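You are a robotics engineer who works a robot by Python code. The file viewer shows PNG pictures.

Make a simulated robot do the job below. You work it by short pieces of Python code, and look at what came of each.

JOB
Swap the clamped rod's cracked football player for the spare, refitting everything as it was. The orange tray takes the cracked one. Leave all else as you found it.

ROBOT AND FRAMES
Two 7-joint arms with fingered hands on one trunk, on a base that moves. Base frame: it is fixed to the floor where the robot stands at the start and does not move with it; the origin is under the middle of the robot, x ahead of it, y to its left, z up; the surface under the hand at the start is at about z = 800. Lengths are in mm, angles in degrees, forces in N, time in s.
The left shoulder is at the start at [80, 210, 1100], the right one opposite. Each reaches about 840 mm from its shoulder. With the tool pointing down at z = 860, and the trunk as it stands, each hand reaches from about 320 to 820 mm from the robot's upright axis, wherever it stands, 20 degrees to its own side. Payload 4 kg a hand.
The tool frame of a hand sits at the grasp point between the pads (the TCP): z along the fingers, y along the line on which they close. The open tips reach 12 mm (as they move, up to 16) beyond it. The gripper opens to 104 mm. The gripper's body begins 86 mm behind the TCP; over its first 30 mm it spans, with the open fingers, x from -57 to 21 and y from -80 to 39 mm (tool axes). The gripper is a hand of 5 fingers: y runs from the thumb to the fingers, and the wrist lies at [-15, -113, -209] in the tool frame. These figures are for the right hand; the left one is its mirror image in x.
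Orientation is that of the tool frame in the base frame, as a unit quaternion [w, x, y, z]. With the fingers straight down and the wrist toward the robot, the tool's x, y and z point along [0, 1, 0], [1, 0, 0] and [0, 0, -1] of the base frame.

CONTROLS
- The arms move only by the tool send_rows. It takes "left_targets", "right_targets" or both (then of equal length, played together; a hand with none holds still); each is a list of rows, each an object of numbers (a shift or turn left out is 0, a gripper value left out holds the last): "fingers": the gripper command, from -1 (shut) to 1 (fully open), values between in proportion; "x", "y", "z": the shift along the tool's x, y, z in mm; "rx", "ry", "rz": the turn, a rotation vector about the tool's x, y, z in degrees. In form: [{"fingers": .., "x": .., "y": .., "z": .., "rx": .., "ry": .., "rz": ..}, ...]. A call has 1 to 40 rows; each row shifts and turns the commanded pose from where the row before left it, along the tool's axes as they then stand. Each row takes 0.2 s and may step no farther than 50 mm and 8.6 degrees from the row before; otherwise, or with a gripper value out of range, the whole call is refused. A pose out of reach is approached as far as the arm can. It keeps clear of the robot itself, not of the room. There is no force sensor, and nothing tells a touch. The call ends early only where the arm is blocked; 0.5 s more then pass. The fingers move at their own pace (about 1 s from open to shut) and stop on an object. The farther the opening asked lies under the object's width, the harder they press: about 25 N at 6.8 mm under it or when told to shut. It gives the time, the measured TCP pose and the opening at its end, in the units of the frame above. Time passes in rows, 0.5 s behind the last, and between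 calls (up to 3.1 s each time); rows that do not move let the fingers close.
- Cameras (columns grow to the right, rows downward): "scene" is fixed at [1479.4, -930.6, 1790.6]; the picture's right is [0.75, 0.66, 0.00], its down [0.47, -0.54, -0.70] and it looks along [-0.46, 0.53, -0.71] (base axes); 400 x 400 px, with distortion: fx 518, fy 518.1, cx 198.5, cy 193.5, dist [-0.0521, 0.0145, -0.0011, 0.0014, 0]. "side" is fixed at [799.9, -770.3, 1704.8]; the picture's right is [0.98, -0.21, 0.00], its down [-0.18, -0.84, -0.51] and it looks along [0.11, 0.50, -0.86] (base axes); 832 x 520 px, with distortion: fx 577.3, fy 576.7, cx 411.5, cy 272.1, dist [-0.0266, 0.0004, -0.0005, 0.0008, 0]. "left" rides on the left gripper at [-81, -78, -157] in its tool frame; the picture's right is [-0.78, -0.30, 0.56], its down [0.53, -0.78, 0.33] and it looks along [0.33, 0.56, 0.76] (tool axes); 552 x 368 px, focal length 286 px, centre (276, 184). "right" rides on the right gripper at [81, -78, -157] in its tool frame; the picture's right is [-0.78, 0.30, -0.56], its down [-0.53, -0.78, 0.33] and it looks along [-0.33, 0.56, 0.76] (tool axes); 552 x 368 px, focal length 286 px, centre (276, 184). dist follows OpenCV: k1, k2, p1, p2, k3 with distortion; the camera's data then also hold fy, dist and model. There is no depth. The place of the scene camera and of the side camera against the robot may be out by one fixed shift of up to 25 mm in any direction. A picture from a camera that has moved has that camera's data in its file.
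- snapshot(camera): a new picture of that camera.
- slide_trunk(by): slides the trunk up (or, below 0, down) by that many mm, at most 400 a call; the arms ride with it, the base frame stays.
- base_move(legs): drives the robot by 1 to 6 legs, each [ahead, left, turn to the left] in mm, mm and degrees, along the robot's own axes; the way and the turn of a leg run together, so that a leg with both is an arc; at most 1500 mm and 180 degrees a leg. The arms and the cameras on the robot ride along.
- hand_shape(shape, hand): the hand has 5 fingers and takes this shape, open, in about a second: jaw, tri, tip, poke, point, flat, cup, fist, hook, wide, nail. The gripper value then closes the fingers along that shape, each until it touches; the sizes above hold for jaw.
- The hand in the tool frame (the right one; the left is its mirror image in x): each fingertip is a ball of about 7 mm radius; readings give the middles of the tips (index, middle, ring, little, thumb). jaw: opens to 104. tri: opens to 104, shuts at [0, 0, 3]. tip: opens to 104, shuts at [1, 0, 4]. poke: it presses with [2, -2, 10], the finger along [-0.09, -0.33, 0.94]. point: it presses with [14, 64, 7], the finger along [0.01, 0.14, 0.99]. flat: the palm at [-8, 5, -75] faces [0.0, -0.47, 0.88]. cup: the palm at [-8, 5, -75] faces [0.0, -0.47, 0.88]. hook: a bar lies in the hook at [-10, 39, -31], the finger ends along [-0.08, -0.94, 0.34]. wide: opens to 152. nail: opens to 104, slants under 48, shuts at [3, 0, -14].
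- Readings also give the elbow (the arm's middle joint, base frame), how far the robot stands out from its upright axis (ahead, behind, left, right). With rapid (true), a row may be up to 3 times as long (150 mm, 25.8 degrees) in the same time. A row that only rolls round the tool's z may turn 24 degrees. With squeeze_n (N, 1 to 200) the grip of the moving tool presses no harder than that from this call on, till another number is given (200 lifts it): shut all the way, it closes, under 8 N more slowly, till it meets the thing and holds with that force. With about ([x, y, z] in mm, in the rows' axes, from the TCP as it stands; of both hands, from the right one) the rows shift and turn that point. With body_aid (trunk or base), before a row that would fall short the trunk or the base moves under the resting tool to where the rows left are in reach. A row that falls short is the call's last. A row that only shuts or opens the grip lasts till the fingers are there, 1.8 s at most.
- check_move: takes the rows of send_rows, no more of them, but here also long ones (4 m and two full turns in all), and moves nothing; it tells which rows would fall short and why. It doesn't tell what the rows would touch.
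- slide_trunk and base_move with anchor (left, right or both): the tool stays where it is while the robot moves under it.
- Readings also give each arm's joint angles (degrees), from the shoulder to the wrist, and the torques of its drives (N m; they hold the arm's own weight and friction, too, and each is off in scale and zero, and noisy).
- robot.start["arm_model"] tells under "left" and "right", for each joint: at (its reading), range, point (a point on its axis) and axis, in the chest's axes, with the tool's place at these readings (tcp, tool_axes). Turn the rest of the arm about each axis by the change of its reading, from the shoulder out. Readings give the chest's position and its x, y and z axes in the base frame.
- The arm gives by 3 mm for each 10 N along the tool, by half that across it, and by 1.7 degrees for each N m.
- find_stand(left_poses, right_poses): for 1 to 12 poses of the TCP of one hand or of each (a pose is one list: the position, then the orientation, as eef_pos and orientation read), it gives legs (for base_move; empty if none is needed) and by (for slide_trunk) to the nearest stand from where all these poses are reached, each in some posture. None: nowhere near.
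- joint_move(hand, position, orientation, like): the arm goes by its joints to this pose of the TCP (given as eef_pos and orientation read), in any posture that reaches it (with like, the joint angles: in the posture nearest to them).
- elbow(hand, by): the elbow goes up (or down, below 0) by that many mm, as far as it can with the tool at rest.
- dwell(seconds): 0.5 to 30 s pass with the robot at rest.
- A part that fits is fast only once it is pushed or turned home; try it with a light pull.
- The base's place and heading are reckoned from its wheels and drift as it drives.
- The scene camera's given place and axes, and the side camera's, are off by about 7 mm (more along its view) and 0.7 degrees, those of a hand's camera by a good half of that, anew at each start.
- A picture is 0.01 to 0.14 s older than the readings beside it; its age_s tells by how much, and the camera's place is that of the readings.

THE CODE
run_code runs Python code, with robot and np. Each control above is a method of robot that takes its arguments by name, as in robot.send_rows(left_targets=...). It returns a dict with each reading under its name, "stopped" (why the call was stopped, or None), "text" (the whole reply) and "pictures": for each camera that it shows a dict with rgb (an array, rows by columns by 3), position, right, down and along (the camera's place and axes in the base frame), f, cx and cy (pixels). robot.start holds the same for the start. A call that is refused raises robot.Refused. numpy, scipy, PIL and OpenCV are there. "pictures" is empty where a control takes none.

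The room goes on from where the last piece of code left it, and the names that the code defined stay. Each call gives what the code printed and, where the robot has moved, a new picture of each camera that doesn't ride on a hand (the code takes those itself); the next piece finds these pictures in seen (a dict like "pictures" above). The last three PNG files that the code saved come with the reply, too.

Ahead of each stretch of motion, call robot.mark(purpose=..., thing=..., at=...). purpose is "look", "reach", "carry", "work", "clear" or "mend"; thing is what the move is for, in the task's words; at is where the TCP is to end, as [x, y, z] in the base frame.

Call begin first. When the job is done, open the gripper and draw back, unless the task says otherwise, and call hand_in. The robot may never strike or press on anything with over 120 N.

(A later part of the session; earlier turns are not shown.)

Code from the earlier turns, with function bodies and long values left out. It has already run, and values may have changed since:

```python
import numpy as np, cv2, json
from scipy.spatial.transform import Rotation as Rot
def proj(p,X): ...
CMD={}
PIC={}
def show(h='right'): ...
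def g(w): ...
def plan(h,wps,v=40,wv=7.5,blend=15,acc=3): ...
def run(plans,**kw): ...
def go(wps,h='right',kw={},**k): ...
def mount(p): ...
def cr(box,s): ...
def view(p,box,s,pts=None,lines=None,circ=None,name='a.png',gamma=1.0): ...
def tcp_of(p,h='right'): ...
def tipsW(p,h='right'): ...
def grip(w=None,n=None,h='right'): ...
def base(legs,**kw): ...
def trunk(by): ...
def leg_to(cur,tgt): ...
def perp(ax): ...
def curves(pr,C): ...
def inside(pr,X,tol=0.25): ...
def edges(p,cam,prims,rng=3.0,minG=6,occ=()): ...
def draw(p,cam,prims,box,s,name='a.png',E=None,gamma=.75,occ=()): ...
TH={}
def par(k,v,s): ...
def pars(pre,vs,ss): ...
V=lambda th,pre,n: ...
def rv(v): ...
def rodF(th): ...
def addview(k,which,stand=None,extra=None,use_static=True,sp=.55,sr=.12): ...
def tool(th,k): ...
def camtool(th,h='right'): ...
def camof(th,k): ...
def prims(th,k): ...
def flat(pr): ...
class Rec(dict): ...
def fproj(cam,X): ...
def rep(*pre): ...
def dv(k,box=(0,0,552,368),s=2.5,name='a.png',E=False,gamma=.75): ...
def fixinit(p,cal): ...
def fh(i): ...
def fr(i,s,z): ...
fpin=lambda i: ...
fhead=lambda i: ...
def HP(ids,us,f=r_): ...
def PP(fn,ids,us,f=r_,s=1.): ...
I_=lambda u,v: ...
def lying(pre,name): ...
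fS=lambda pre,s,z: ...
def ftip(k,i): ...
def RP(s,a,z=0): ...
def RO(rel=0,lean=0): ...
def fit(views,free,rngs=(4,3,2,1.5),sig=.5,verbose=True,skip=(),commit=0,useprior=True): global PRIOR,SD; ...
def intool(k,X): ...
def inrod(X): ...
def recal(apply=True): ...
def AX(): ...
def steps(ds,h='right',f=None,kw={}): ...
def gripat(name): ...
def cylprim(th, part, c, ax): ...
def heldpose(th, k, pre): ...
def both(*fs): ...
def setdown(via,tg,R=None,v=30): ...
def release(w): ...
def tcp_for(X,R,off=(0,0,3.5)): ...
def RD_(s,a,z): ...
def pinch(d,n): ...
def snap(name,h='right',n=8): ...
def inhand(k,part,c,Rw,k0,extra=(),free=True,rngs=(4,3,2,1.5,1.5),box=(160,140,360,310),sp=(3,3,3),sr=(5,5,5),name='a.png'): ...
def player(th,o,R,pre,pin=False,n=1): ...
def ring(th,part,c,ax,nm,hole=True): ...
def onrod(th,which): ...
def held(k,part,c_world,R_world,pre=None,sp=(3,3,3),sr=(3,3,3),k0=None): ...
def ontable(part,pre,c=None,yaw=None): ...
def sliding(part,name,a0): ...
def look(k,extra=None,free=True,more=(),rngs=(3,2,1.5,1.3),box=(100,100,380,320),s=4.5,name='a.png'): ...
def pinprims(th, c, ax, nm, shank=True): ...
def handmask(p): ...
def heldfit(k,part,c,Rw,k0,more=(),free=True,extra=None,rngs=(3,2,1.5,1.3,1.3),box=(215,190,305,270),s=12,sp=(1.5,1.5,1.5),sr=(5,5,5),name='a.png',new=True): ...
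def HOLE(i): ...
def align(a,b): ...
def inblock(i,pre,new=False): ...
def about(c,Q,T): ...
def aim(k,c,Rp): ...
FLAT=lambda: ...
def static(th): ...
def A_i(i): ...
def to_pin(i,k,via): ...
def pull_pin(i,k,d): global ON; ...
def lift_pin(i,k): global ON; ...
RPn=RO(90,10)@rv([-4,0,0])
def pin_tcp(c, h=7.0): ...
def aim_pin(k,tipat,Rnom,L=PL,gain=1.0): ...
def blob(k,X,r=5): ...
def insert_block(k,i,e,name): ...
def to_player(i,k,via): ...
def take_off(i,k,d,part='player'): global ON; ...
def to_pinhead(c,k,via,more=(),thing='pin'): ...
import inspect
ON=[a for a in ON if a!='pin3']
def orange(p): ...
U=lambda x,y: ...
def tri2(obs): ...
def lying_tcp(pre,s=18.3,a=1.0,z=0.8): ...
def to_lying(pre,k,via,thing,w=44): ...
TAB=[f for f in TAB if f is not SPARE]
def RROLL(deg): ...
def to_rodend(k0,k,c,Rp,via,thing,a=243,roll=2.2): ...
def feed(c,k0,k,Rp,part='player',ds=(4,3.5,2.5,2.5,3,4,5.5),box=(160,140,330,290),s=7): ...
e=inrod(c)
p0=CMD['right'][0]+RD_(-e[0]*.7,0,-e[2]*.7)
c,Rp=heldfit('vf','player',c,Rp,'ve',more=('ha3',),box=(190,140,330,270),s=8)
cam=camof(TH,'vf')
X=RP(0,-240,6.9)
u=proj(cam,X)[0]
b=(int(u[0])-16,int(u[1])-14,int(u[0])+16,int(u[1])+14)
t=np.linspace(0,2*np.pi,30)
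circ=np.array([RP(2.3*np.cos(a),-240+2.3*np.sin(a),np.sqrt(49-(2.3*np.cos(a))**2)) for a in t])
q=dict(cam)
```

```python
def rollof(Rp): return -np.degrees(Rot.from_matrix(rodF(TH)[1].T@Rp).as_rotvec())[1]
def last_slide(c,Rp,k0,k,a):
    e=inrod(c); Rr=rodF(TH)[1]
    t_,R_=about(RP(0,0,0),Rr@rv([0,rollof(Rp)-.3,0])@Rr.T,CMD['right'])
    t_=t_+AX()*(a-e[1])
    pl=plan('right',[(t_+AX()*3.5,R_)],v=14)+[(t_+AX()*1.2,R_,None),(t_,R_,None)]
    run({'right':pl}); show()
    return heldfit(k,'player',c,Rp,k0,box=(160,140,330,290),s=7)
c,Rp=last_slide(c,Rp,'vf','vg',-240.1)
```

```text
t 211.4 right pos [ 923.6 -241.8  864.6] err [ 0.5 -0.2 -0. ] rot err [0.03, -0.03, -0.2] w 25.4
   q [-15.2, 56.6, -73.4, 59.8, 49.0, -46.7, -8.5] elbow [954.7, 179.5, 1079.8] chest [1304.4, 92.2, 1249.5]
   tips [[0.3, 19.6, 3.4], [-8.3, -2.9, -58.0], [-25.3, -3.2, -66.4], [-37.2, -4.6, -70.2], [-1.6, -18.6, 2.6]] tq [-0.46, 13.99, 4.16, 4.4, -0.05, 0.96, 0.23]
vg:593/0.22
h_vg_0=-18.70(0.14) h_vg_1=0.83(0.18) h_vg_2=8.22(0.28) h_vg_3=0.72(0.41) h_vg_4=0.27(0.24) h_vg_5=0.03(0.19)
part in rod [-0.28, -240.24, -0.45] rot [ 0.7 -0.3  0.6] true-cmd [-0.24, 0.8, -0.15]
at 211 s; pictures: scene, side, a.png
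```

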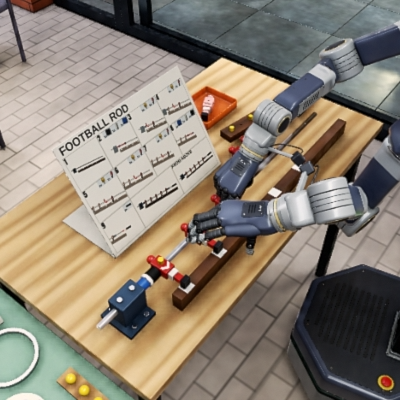

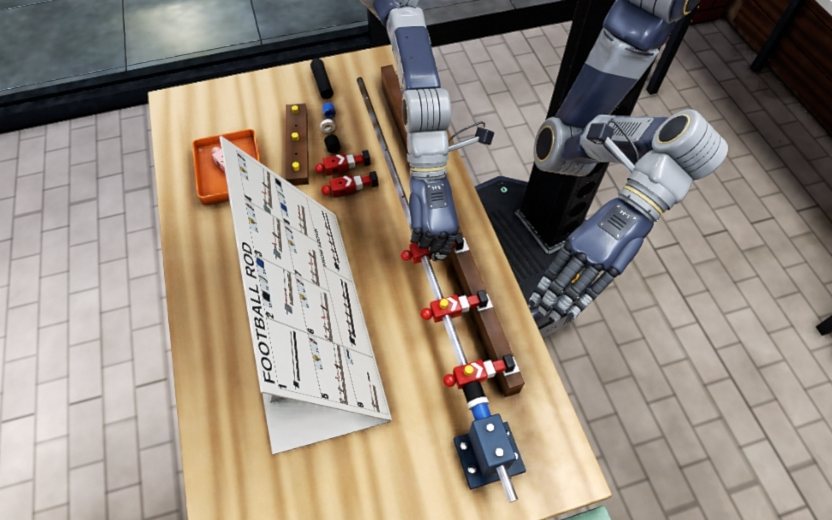

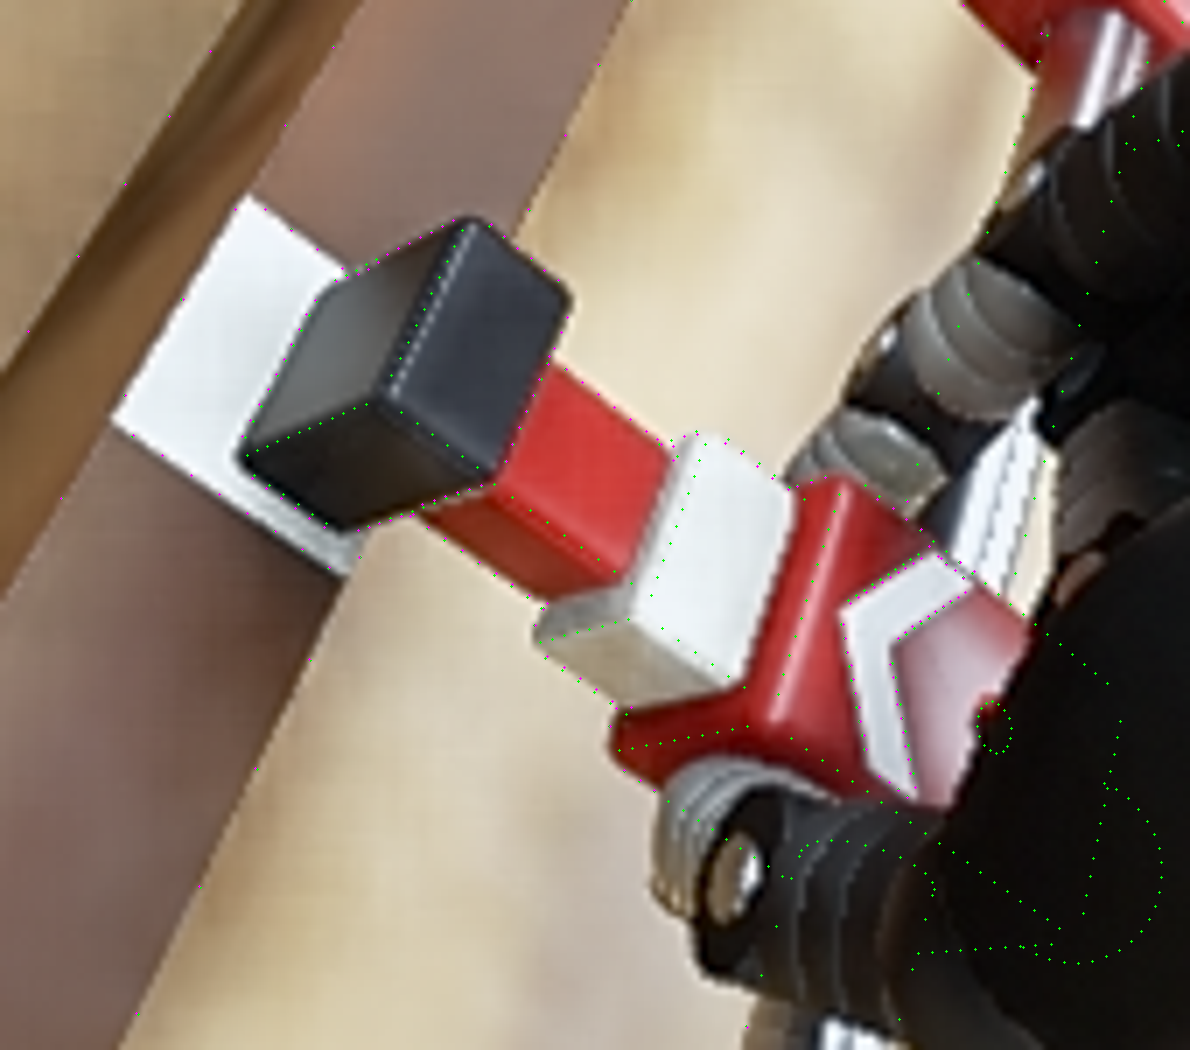

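```python
exec(inspect.getsource(player).replace("pre not in('P3','X')","pre not in('X',)"))
robot.mark(purpose='clear',thing='spare player',at=(CMD['right'][0]+[0,0,40]).tolist())
release(42)
ON=ON+['P3']; TH['da3']=-.2; TH['dr3']=0.
def recentre(n,v,s):
    par(n,v,s); TH[n]=v
recentre('da3',-.2,2); recentre('dr3',0.,1.5)
look('vh',more=('da3','dr3'),box=(160,140,330,290),s=7)
```

```text
t 213.3 right pos [ 923.5 -241.7  864.7] err [ 0.4 -0.1  0.1] rot err [0.03, -0.03, -0.2] w 41.2
   q [-15.1, 56.6, -73.4, 59.9, 48.9, -46.6, -8.5] elbow [954.7, 179.5, 1079.8] chest [1304.4, 92.3, 1249.5]
   tips [[-0.4, 28.0, 3.5], [-7.8, -4.4, -48.7], [-25.1, -6.5, -56.6], [-36.7, -6.3, -63.5], [0.1, -29.0, 2.5]] tq [-0.32, 13.58, 3.66, 4.51, -0.02, 0.89, 0.26]
vh:514/0.23
vh pinch in rod [18.92, -239.18, 1.26] true-cmd [-0.26, 0.93, 0.03] [-0.07, -0.1, -0.19]
da3=0.48(0.13) dr3=0.24(0.18)
at 213 s; pictures: scene, side, a.png
```

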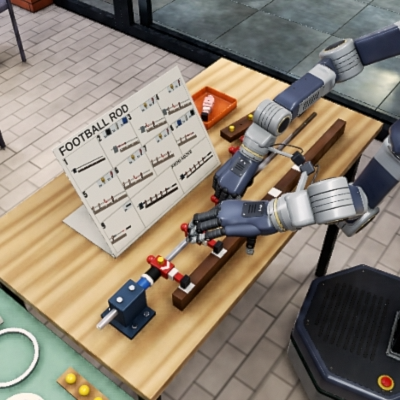

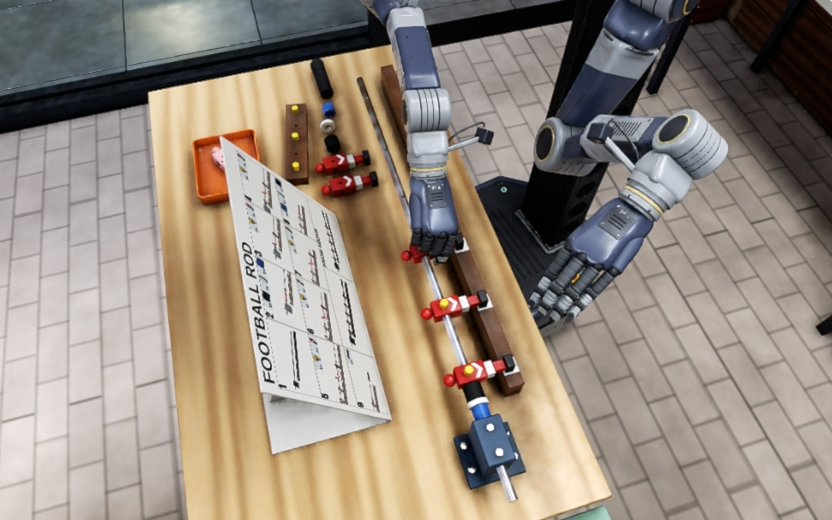

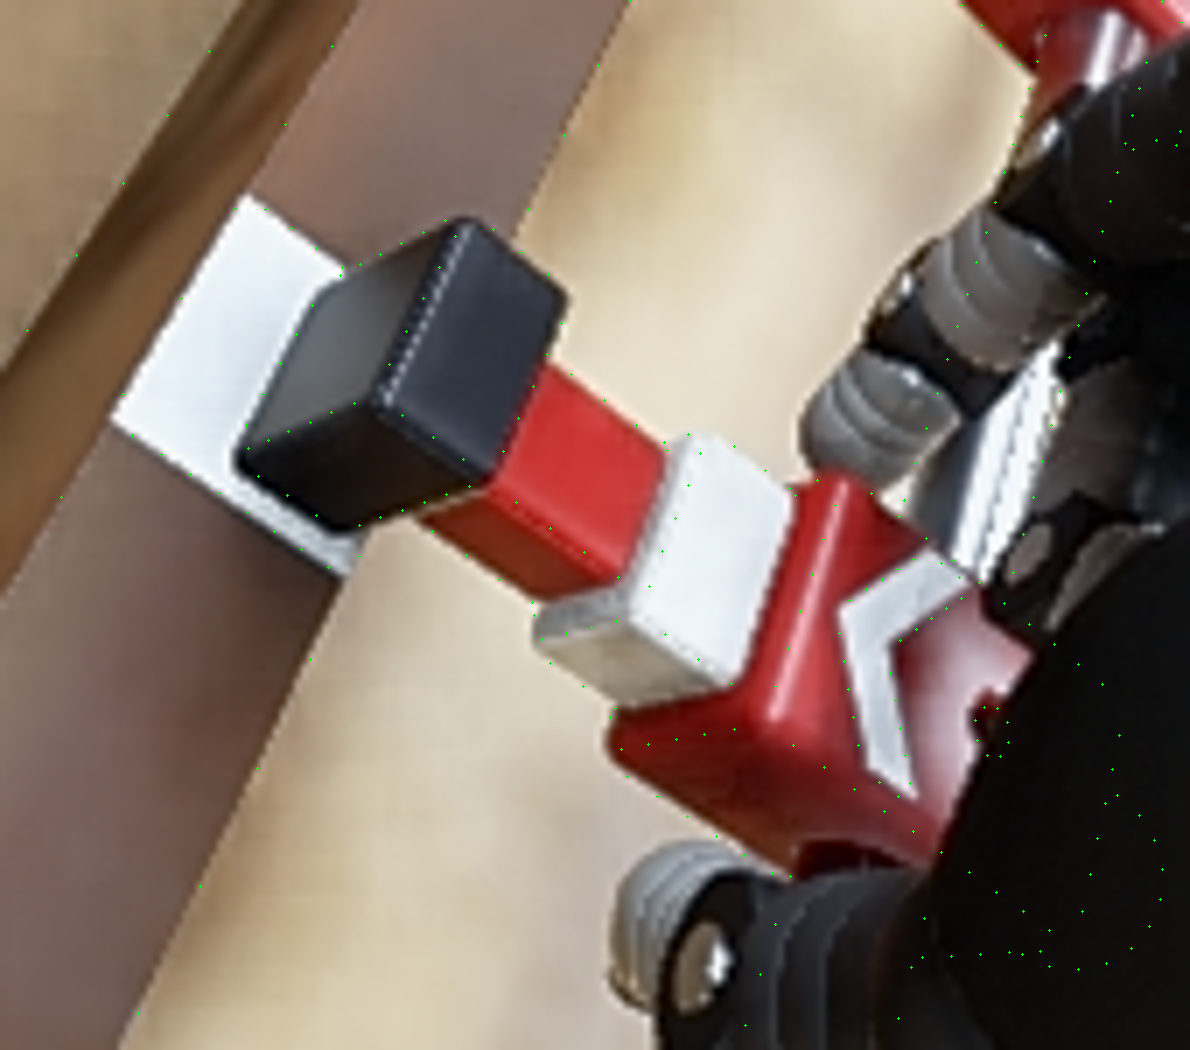

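```python
print([[round(TH[n+str(i)],2) for i in range(3)] for n in('Q3','Q4','Q5')])
def Qc(i,n): return HOLE(i)+V(TH,n,3)
p0,R0=CMD['right']
to_pinhead(Qc(0,'Q3'),'x',[(p0+[0,0,30],R0),(p0+[-8,25,56],R0),(np.array([865,-65,918.]),RPn,34)],more=('Q3*',),thing="spare's pin")
d=pin_tcp(Qc(0,'Q3'))-tool(TH,'xa')[0]; print(d)
```

```text
[[np.float64(0.19), np.float64(-0.17), np.float64(-1.1)], [np.float64(-0.74), np.float64(0.64), np.float64(-1.15)], [np.float64(-0.3), np.float64(0.19), np.float64(-0.22)]]
t 217.2 right pos [716.2  35.8 839.5] err [-2.2  0.9 -1.6] rot err [0.11, 0.05, -0.05] w 23.2
   q [29.4, 52.3, -71.9, 58.7, 81.9, -54.6, -69.1] elbow [961.7, 366.6, 1063.3] chest [1302.5, 92.6, 1250.8]
   tips [[0.1, 18.1, 4.0], [-7.6, -4.8, -48.0], [-25.0, -7.5, -55.7], [-36.2, -7.1, -62.1], [0.1, -19.7, 2.5]] tq [-0.37, 13.21, 3.91, 4.61, 0.62, 0.57, 0.29]
xa:692/0.39
xa pinch in rod [-179.52, 42.77, -23.08] true-cmd [-2.03, 0.78, -0.86] [-0.09, 0.24, 0.06]
Q30=0.31(0.21) Q31=-0.38(0.20) Q32=-0.98(0.32)
[ 2.2 -0.9 -9. ]
at 217 s; pictures: scene, side, b.png
```

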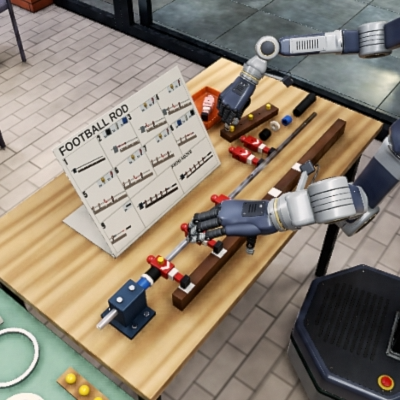

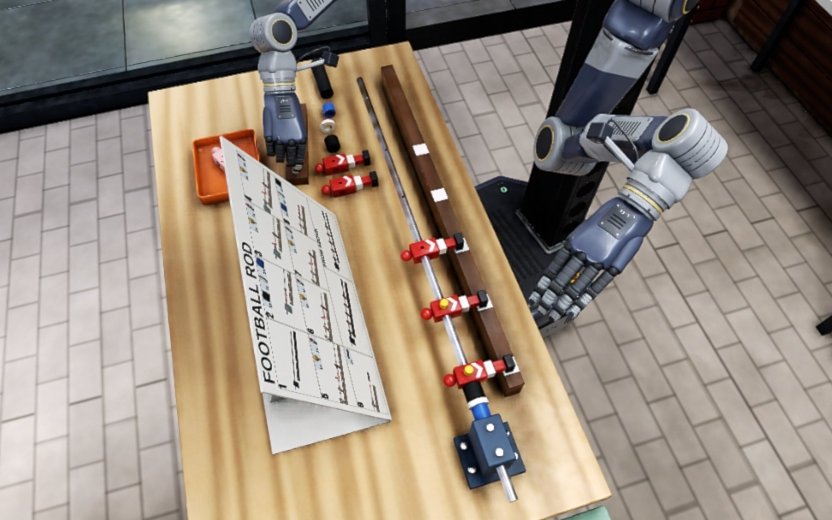

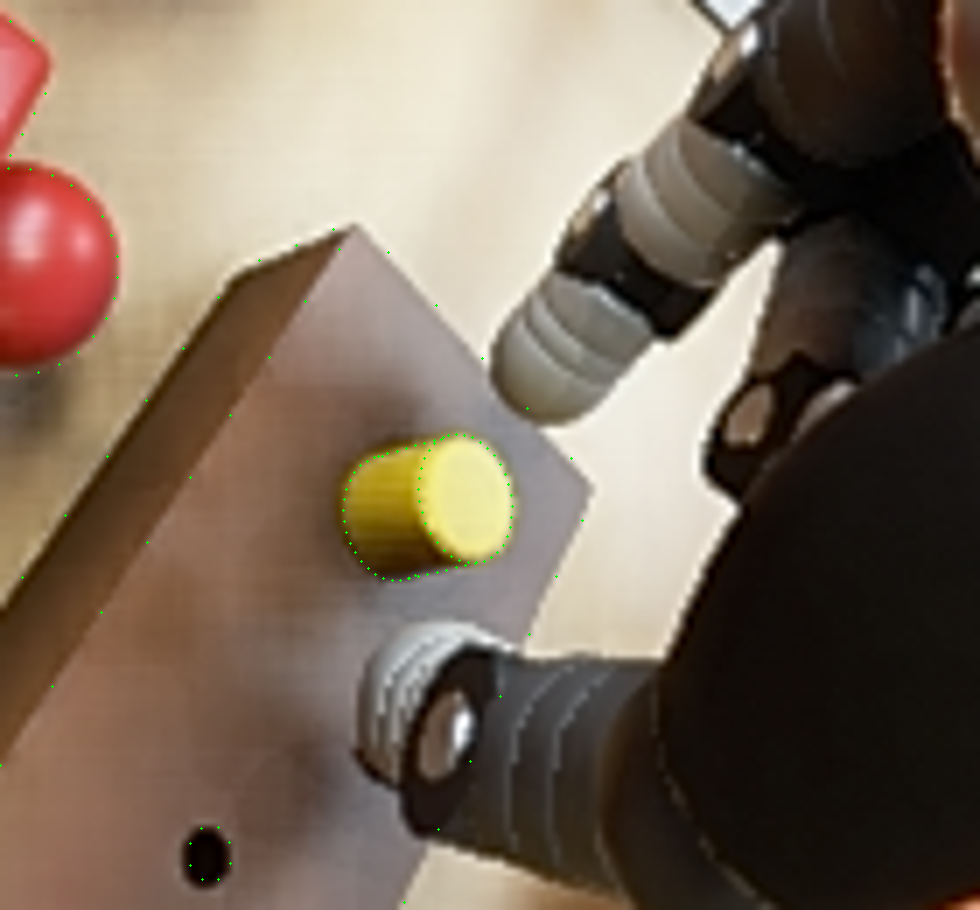

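```python
steps([[d[0]*.6,d[1]*.6,d[2]*.45],[d[0]*.15,d[1]*.15,d[2]*.35],[0,0,d[2]*.2+.3]])
look('xb',more=('Q3*',),box=(200,160,340,290),s=7)
d=pin_tcp(Qc(0,'Q3'))-tool(TH,'xb')[0]; print(d)
```

```text
t 218.3 right pos [718.5  35.5 836.3] err [-1.6  1.3  3.9] rot err [0.22, 0.17, -0.07] w 26.3
   q [29.2, 51.7, -72.0, 58.4, 81.4, -54.0, -69.2] elbow [961.6, 360.7, 1057.6] chest [1303.3, 93.9, 1249.3]
   tips [[0.1, 18.1, 4.0], [-7.6, -4.8, -48.0], [-25.0, -7.5, -55.7], [-36.2, -7.1, -62.1], [-1.1, -20.8, 2.8]] tq [-1.04, 10.82, 2.02, 3.43, 0.33, 0.38, 0.27]
xb:675/0.37
xb pinch in rod [-177.5, 42.49, -27.7] true-cmd [-1.63, 1.22, 3.24] [0.08, 0.27, -0.13]
Q30=0.16(0.22) Q31=-0.28(0.20) Q32=-1.02(0.31)
[ 0.  -0.6 -4.4]
at 218 s; pictures: scene, side, a.png
```

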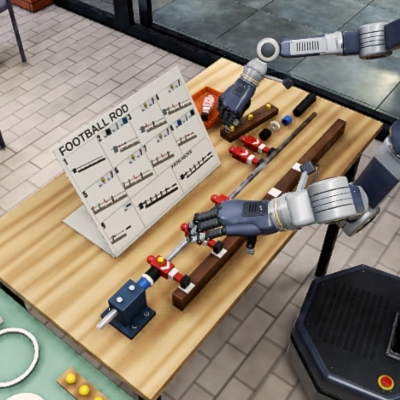

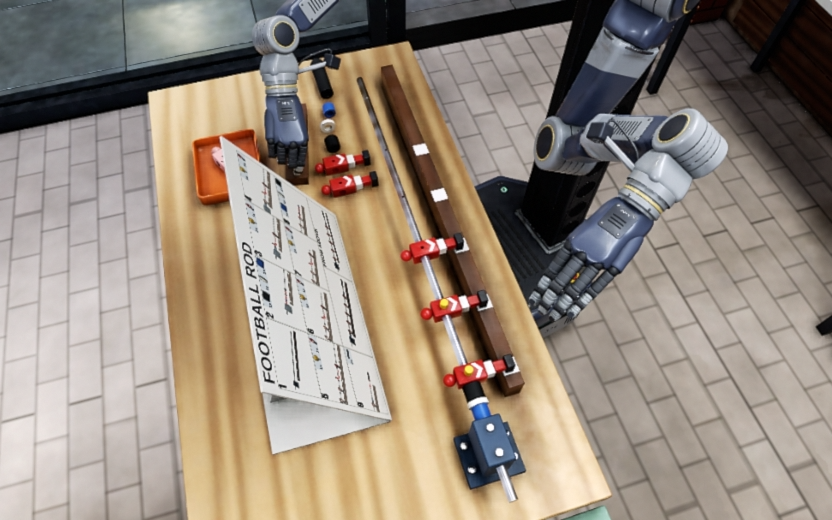

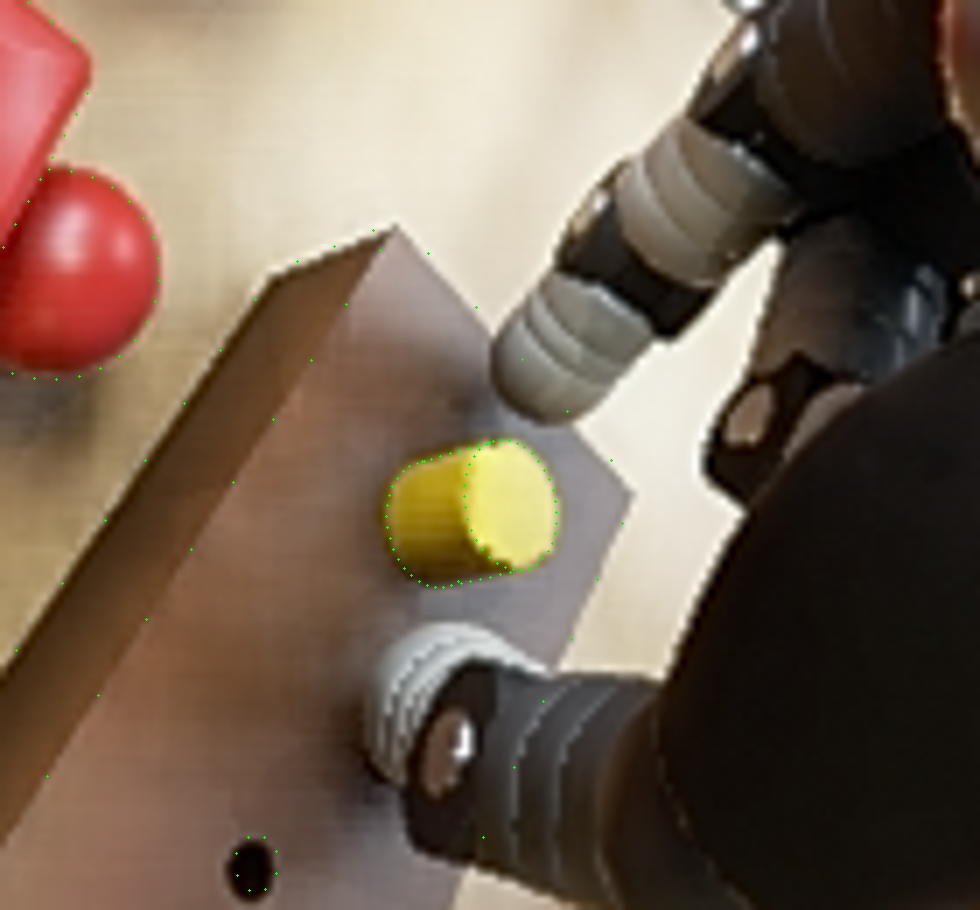

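```python
p,R=CMD['right']; p=p+[-.4,-.6,0]
run({'right':[(p+[0,0,3.6],R,None),(p+[0,0,3.6],R,g(16)),(p+[0,0,1.8],R,g(16)),(p+[0,0,.8],R,g(16)),(p+[0,0,.8],R,-1.)]},squeeze_n=25); show()
TABQ={n:f for n,f in []}
print([list(f(TH,'xb').keys())[0] for f in TAB])
```

```text
t 220.6 right pos [719.2  34.4 834.2] err [-0.5  0.8  1. ] rot err [0.11, 0.28, -0.06] w 13.5
   q [29.2, 51.5, -71.8, 58.5, 81.4, -53.9, -69.3] elbow [962.4, 361.8, 1057.7] chest [1303.5, 93.9, 1249.4]
   tips [[2.1, 8.9, 1.8], [-7.7, -1.1, -58.0], [-25.3, -5.0, -64.8], [-37.7, -6.0, -70.0], [-0.8, -11.9, 2.7]] tq [-0.93, 10.56, 2.58, 4.07, 0.57, 0.19, 0.29]
['Tgrip', 'Tblue', 'Twhite', 'Tblack', 'Q5h', 'S5t', 'Q4h', 'S4t', 'Q3h']
at 221 s; pictures: scene, side
```

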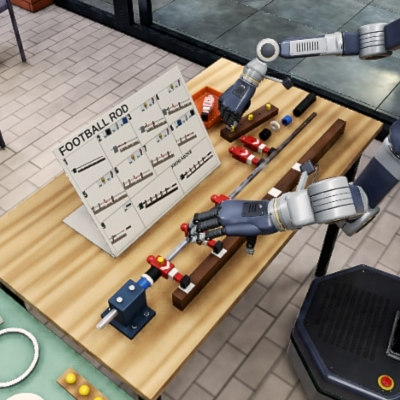

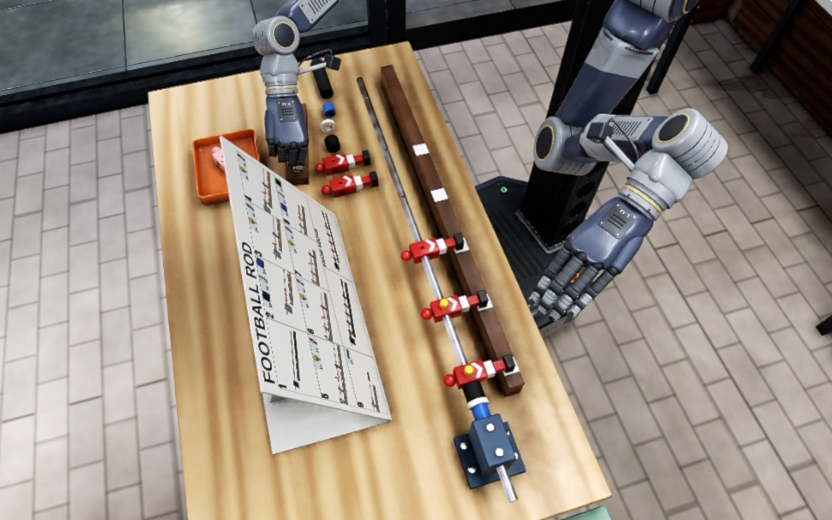

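```python
def untab(pre):
    global TAB
    n=len(TAB); TAB=[f for f in TAB if not list(f(TH,'xb').keys())[0].startswith(pre)]; print('removed',n-len(TAB))
untab('Q3')
c,Rp=heldfit('xc','pin',Qc(0,'Q3'),np.eye(3),None,free=False,sp=(1.5,1.5,1.5),sr=(3,3,3)); print(c-HOLE(0))
```

```text
removed 1
xc:643/0.34
h_xc_0=1.83(0.51) h_xc_1=-0.30(0.58) h_xc_2=14.29(1.01) h_xc_3=-1.09(1.27) h_xc_4=0.68(0.94) h_xc_5=0.00(3.00)
part in rod [-177.2, 41.21, -39.14] rot [-1.2  0.8 -1.7] true-cmd [-0.76, 1.02, 1.93]
[ 0.  -0.7 -1.2]
at 221 s; pictures: a.png
```

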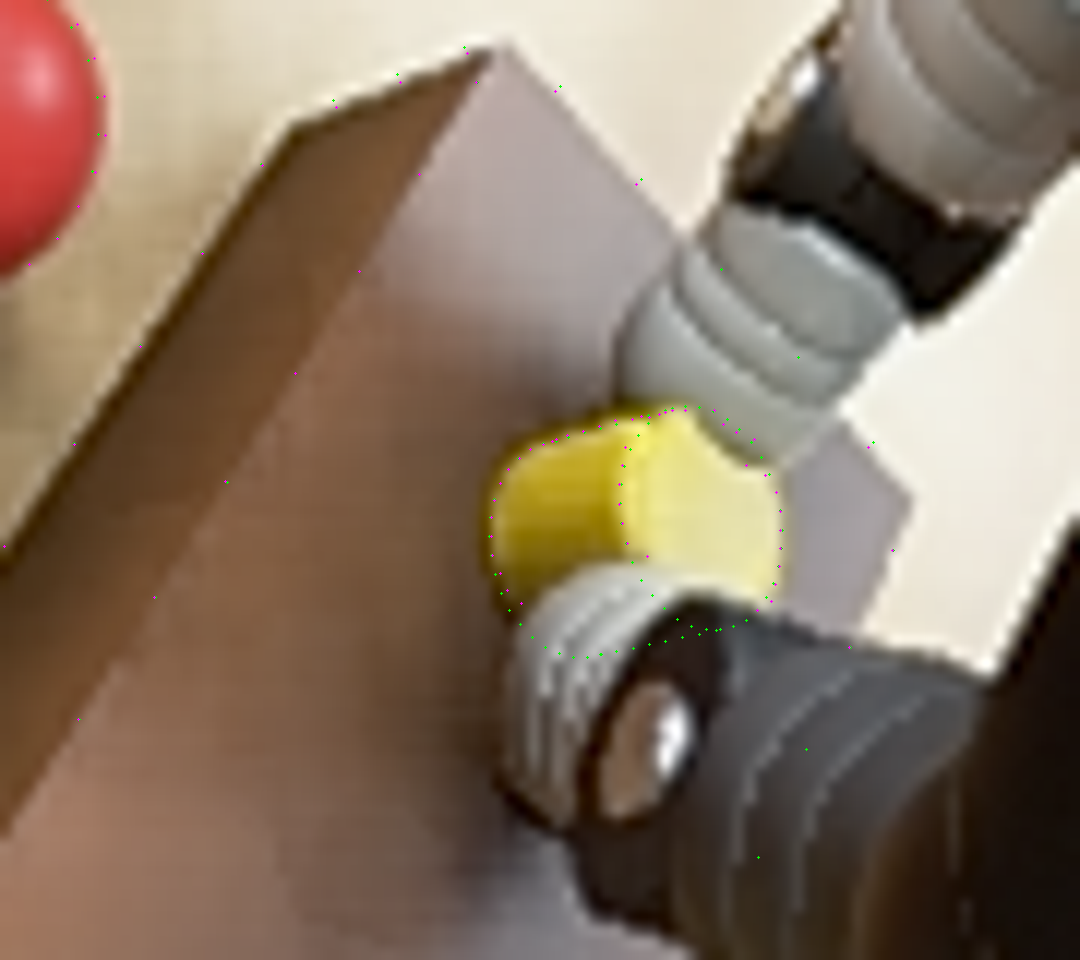

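```python
robot.mark(purpose='carry',thing="spare's pin",at=pin_tcp(RP(0,-240,13)).tolist())
steps([[0,0,2],[0,0,3],[0,0,3],[0,0,3]])
c,Rp=heldfit('xd','pin',c,Rp,'xc',free=False,sp=(1.5,1.5,1.5),sr=(4,4,4)); print(c-HOLE(0))
```

```text
t 221.9 right pos [720.7  33.9 844.2] err [1.  0.3 0. ] rot err [0.22, 0.17, -0.07] w 13.5
   q [29.6, 52.1, -71.7, 59.9, 81.0, -54.8, -67.9] elbow [962.2, 365.3, 1060.9] chest [1303.2, 93.8, 1249.3]
   tips [[2.1, 8.9, 1.8], [-7.7, -1.1, -58.0], [-25.3, -5.0, -64.8], [-37.7, -6.0, -70.0], [0.6, -12.4, 1.9]] tq [-0.26, 12.99, 3.94, 4.85, 0.65, 0.48, 0.18]
xd:679/0.39
h_xd_0=1.97(0.49) h_xd_1=-0.38(0.53) h_xd_2=15.43(0.99) h_xd_3=3.50(1.16) h_xd_4=0.21(0.95) h_xd_5=0.01(4.00)
part in rod [-176.86, 40.65, -30.7] rot [ 2.5  1.1 -1.6] true-cmd [-0.31, 0.4, 0.52]
[ 0.4 -1.2  7.3]
at 222 s; pictures: scene, side, a.png
```

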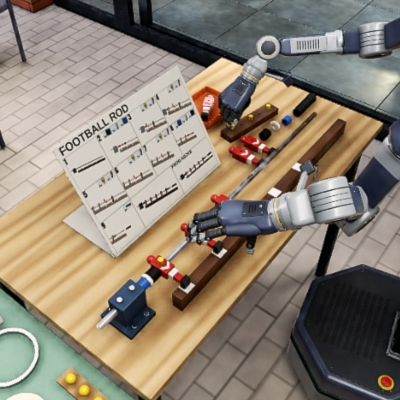

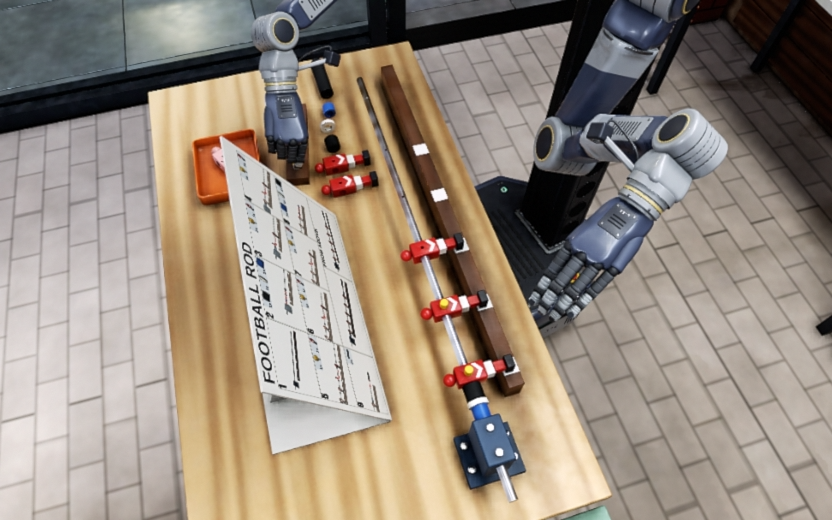

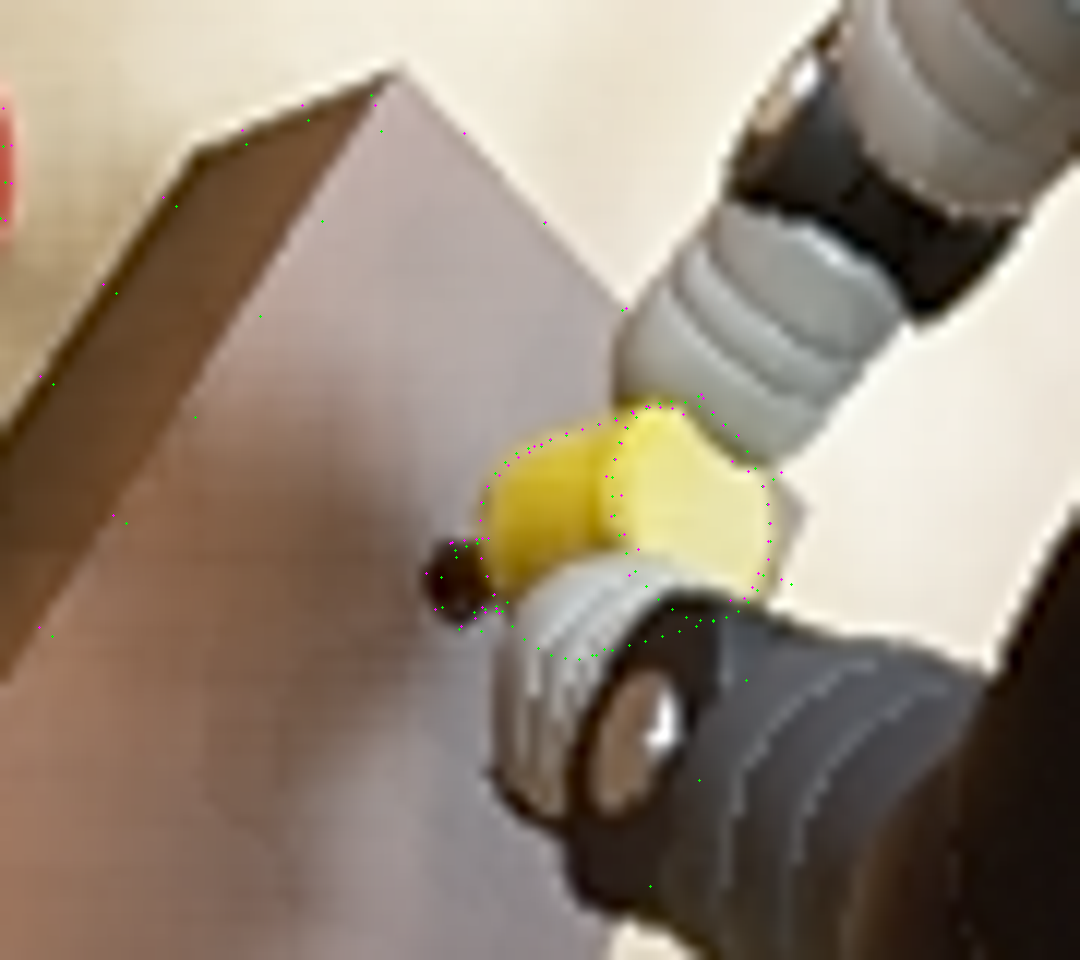

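```python
robot.mark(purpose='mend',thing="spare's pin: take it deeper",at=(CMD['right'][0]-[0,0,10]).tolist())
p,R=CMD['right']; R2=RPn@rv([4,0,0])
run({'right':[(p+[0,.2,-3.5],R,None),(p+[-.2,.4,-7],R,None),(p+[-.4,.4,-9],R,None),(p+[-.4,.4,-9],R,g(13)),(p+[-.4,.4,-9],R,g(21)),(p+[-.4,.4,-9.6],R2,g(21)),(p+[-.4,.4,-10.4],R2,g(21))]}); show()
TAB.append(inblock(0,'Q3',True))
look('xe',more=('Q3*',),box=(215,190,305,270),s=12)
print(intool('xe',Qc(0,'Q3')))
```

```text
t 224.1 right pos [719.2  32.  834.6] err [-0.1 -2.   0.8] rot err [-0.22, 0.1, -0.25] w 20.7
   q [27.6, 53.0, -73.1, 58.9, 77.5, -54.5, -63.7] elbow [957.0, 358.2, 1062.4] chest [1303.5, 93.9, 1249.4]
   tips [[1.5, 15.8, 4.4], [-8.5, -3.9, -50.1], [-25.3, -6.9, -55.9], [-37.2, -7.7, -65.1], [-0.5, -18.3, 2.8]] tq [-0.36, 11.64, 3.43, 4.11, 0.48, 0.6, 0.22]
xe:656/0.39
xe pinch in rod [-176.9, 40.56, -27.94] true-cmd [-0.22, -0.76, 1.6] [-0.12, 0.28, -0.25]
Q30=0.49(0.23) Q31=-0.61(0.19) Q32=-0.57(0.34)
[ 2.  -0.7 13.9]
at 224 s; pictures: scene, side, a.png
```

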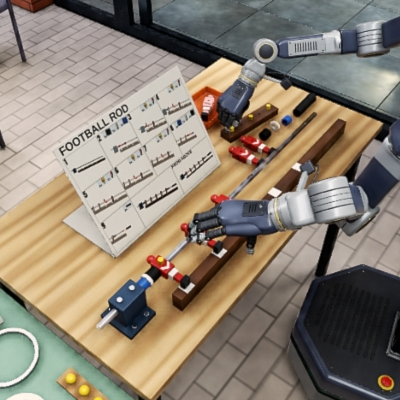

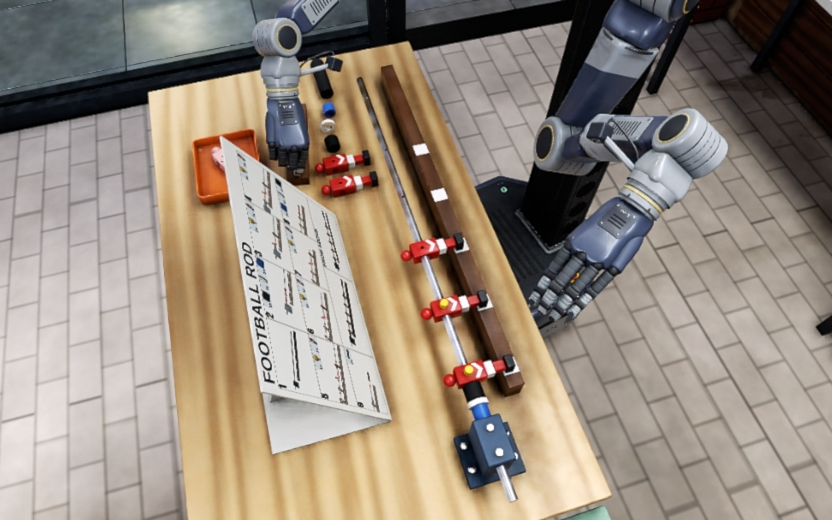

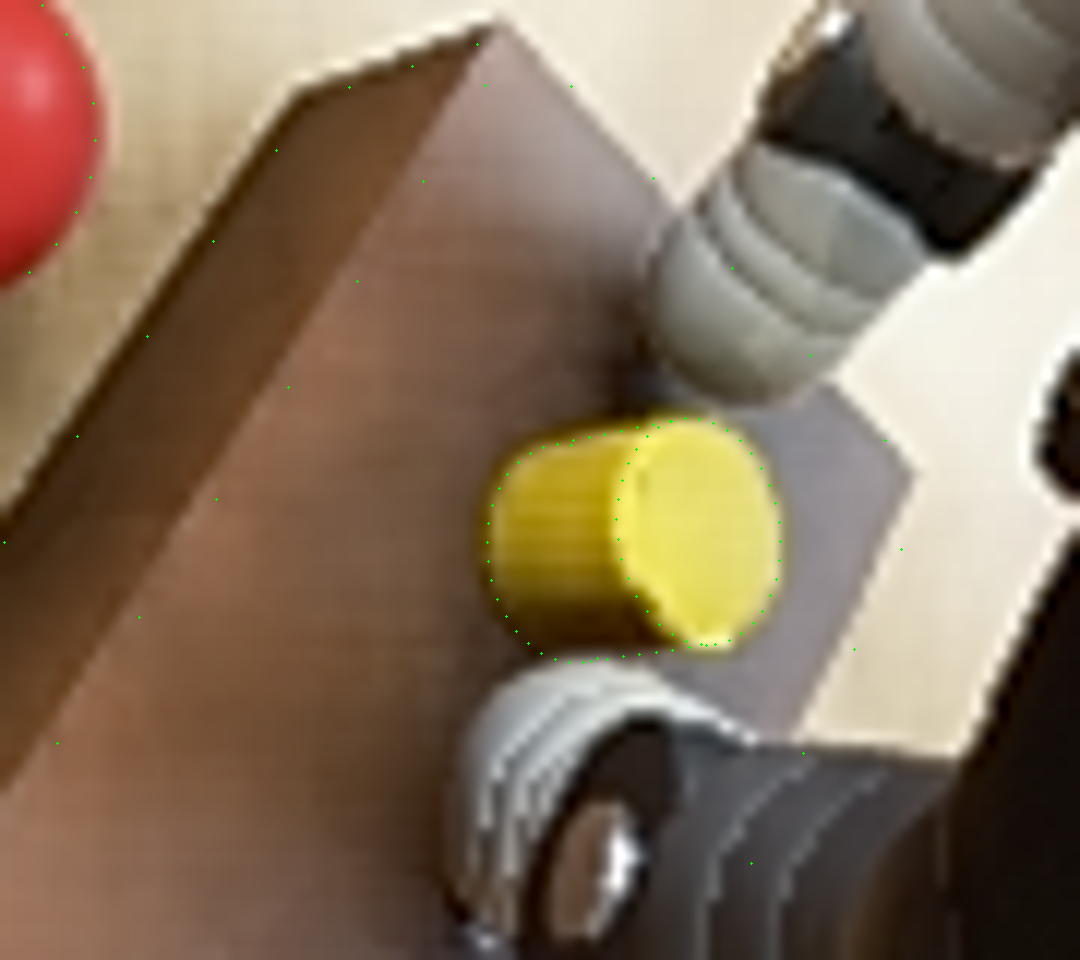

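```python
p,R=CMD['right']; p=p+[0,0,-1.0]
run({'right':[(p,R,-1.)]},squeeze_n=15); show()
untab('Q3')
c,Rp=heldfit('xf','pin',Qc(0,'Q3'),np.eye(3),None,free=False,sp=(1.5,1.5,1.5),sr=(3,3,3),name='b.png'); print(c-HOLE(0))
robot.mark(purpose='carry',thing="spare's pin",at=pin_tcp(RP(0,-240,13)).tolist())
steps([[0,0,2.5],[0,0,3.5],[0,0,4],[0,0,4]])
c,Rp=heldfit('xg','pin',c,Rp,'xf',free=False,sp=(1.5,1.5,1.5),sr=(4,4,4)); print(c-HOLE(0))
```

```text
t 224.8 right pos [718.8  31.6 834.7] err [-0.5 -2.4  1.9] rot err [-0.36, 0.21, -0.47] w 11.8
   q [27.5, 53.0, -72.9, 58.7, 77.7, -54.3, -64.0] elbow [957.0, 358.2, 1062.4] chest [1304.7, 92.3, 1249.8]
   tips [[0.4, 14.4, 5.1], [-9.3, -4.4, -47.1], [-25.1, -7.6, -55.8], [-36.5, -7.8, -62.4], [0.9, -14.2, 2.9]] tq [0.09, 10.23, 2.13, 2.51, -0.07, -0.11, 0.17]
removed 1
xf:656/0.41
h_xf_0=2.63(0.46) h_xf_1=-0.50(0.53) h_xf_2=13.47(0.93) h_xf_3=3.32(1.02) h_xf_4=-0.21(0.92) h_xf_5=0.00(3.00)
part in rod [-176.52, 40.15, -37.31] rot [ 3.4  0.1 -1.6] true-cmd [-0.58, -1.57, 3.52]
[ 0.7 -1.7  0.7]
t 226.3 right pos [718.9  33.7 845.8] err [-0.4 -0.3 -1. ] rot err [-0.12, 0.1, -0.37] w 6.1
   q [28.5, 54.7, -74.3, 60.6, 78.3, -55.1, -61.9] elbow [952.8, 357.9, 1069.7] chest [1303.0, 94.2, 1249.9]
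   tips [[1.2, 7.4, 4.2], [-9.0, -3.7, -56.6], [-24.5, -5.9, -64.3], [-36.1, -6.7, -69.3], [0.7, -13.2, 1.9]] tq [-0.26, 12.63, 3.88, 5.04, 0.7, 0.66, 0.31]
xg:638/0.37
h_xg_0=2.83(0.49) h_xg_1=-1.50(0.52) h_xg_2=13.79(1.02) h_xg_3=-3.78(0.88) h_xg_4=1.56(0.92) h_xg_5=0.01(4.00)
part in rod [-176.4, 43.0, -26.5] rot [-0.1  1.6 -1.6] true-cmd [-0.62, 0.22, 0.69]
[ 0.8  1.1 11.5]
at 226 s; pictures: scene, side, b.png, a.png
```

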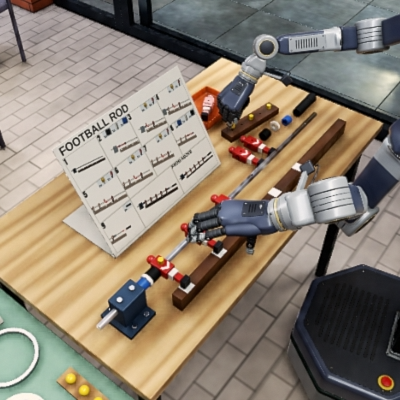

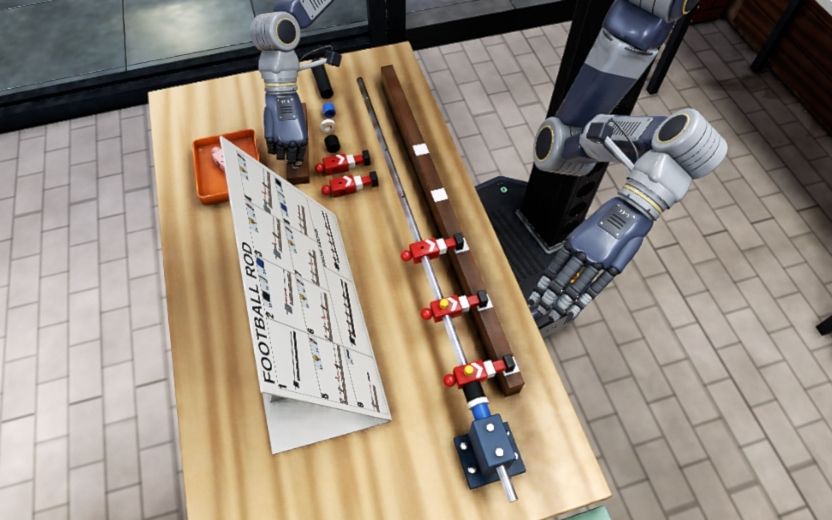

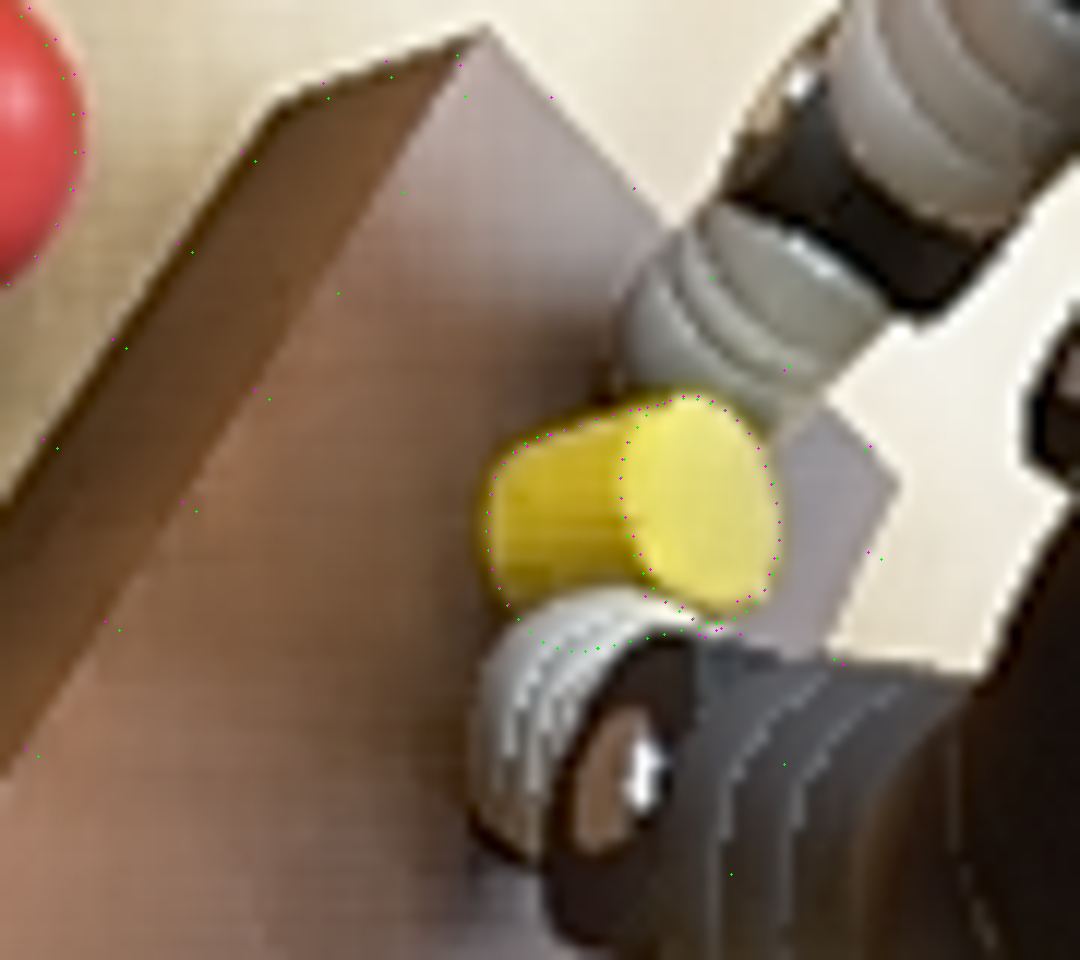

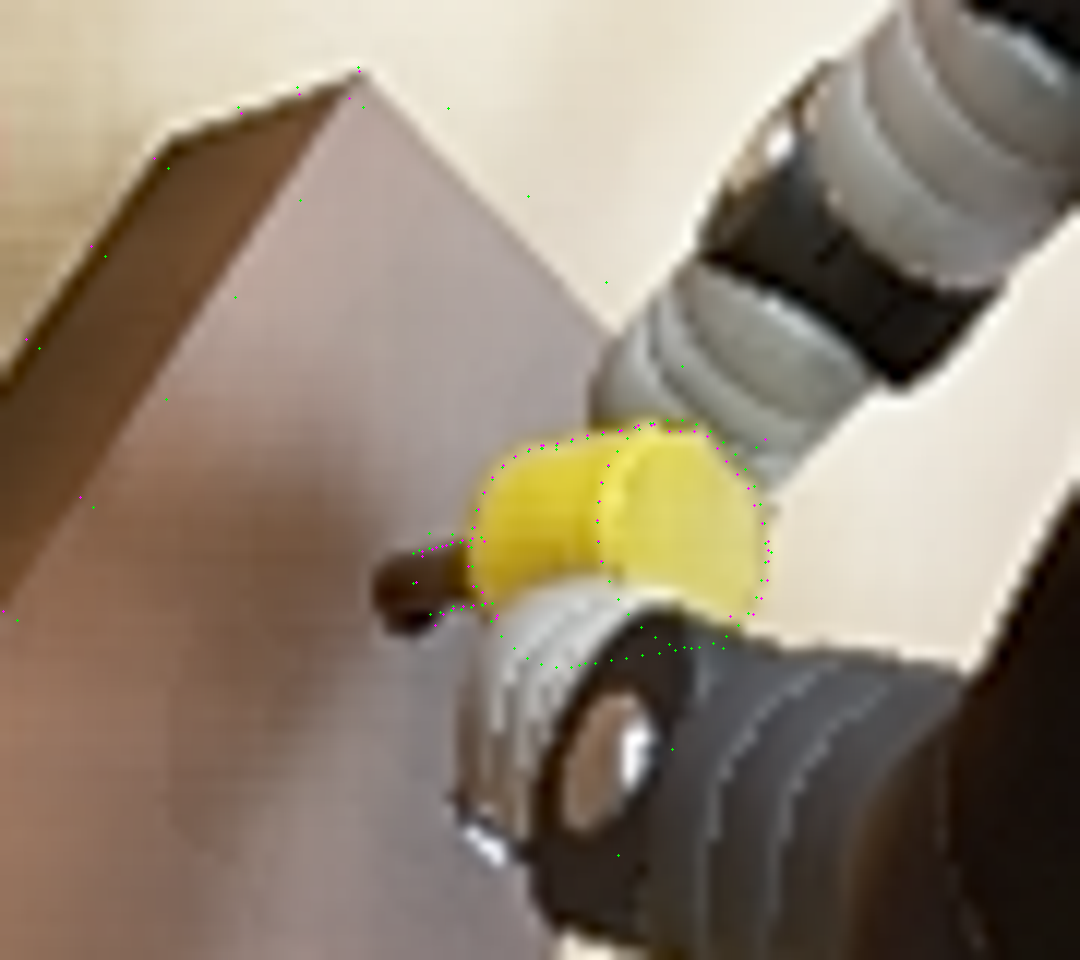

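```python
B_old=[TH['B%d'%i] for i in range(3)]; print(B_old)
for n,s in(('B0',3),('B1',3),('B2',2)): par(n,TH[n],s)
fit(['xg'],['n_xg_*','B0','B1','B2','h_xg_*'],rngs=(5,3,2,1.5,1.3)); rep('B0','B1','B2','h_xg_*')
c,Rp=heldpose(TH,'xg','h_xg_'); print(c-HOLE(0), np.degrees(Rot.from_matrix(Rp).as_rotvec()), tool(TH,'xg')[0]-CMD['right'][0])
dv('xg',(60,60,400,368),3.5,E=True)
```

```text
[np.float64(730.2880784368326), np.float64(113.57749003966191), np.float64(-8.76346217096587)]
xg:646/0.36
B0=730.51(0.06) B1=113.53(0.06) B2=-8.69(0.05) h_xg_0=2.84(0.49) h_xg_1=-1.51(0.53) h_xg_2=13.91(1.04) h_xg_3=-3.70(0.88) h_xg_4=1.33(0.93) h_xg_5=0.00(4.00)
[ 0.4  1.1 11.3] [-0.1  1.4  0.1] [-0.7  0.1  0.6]
at 226 s; pictures: a.png
```

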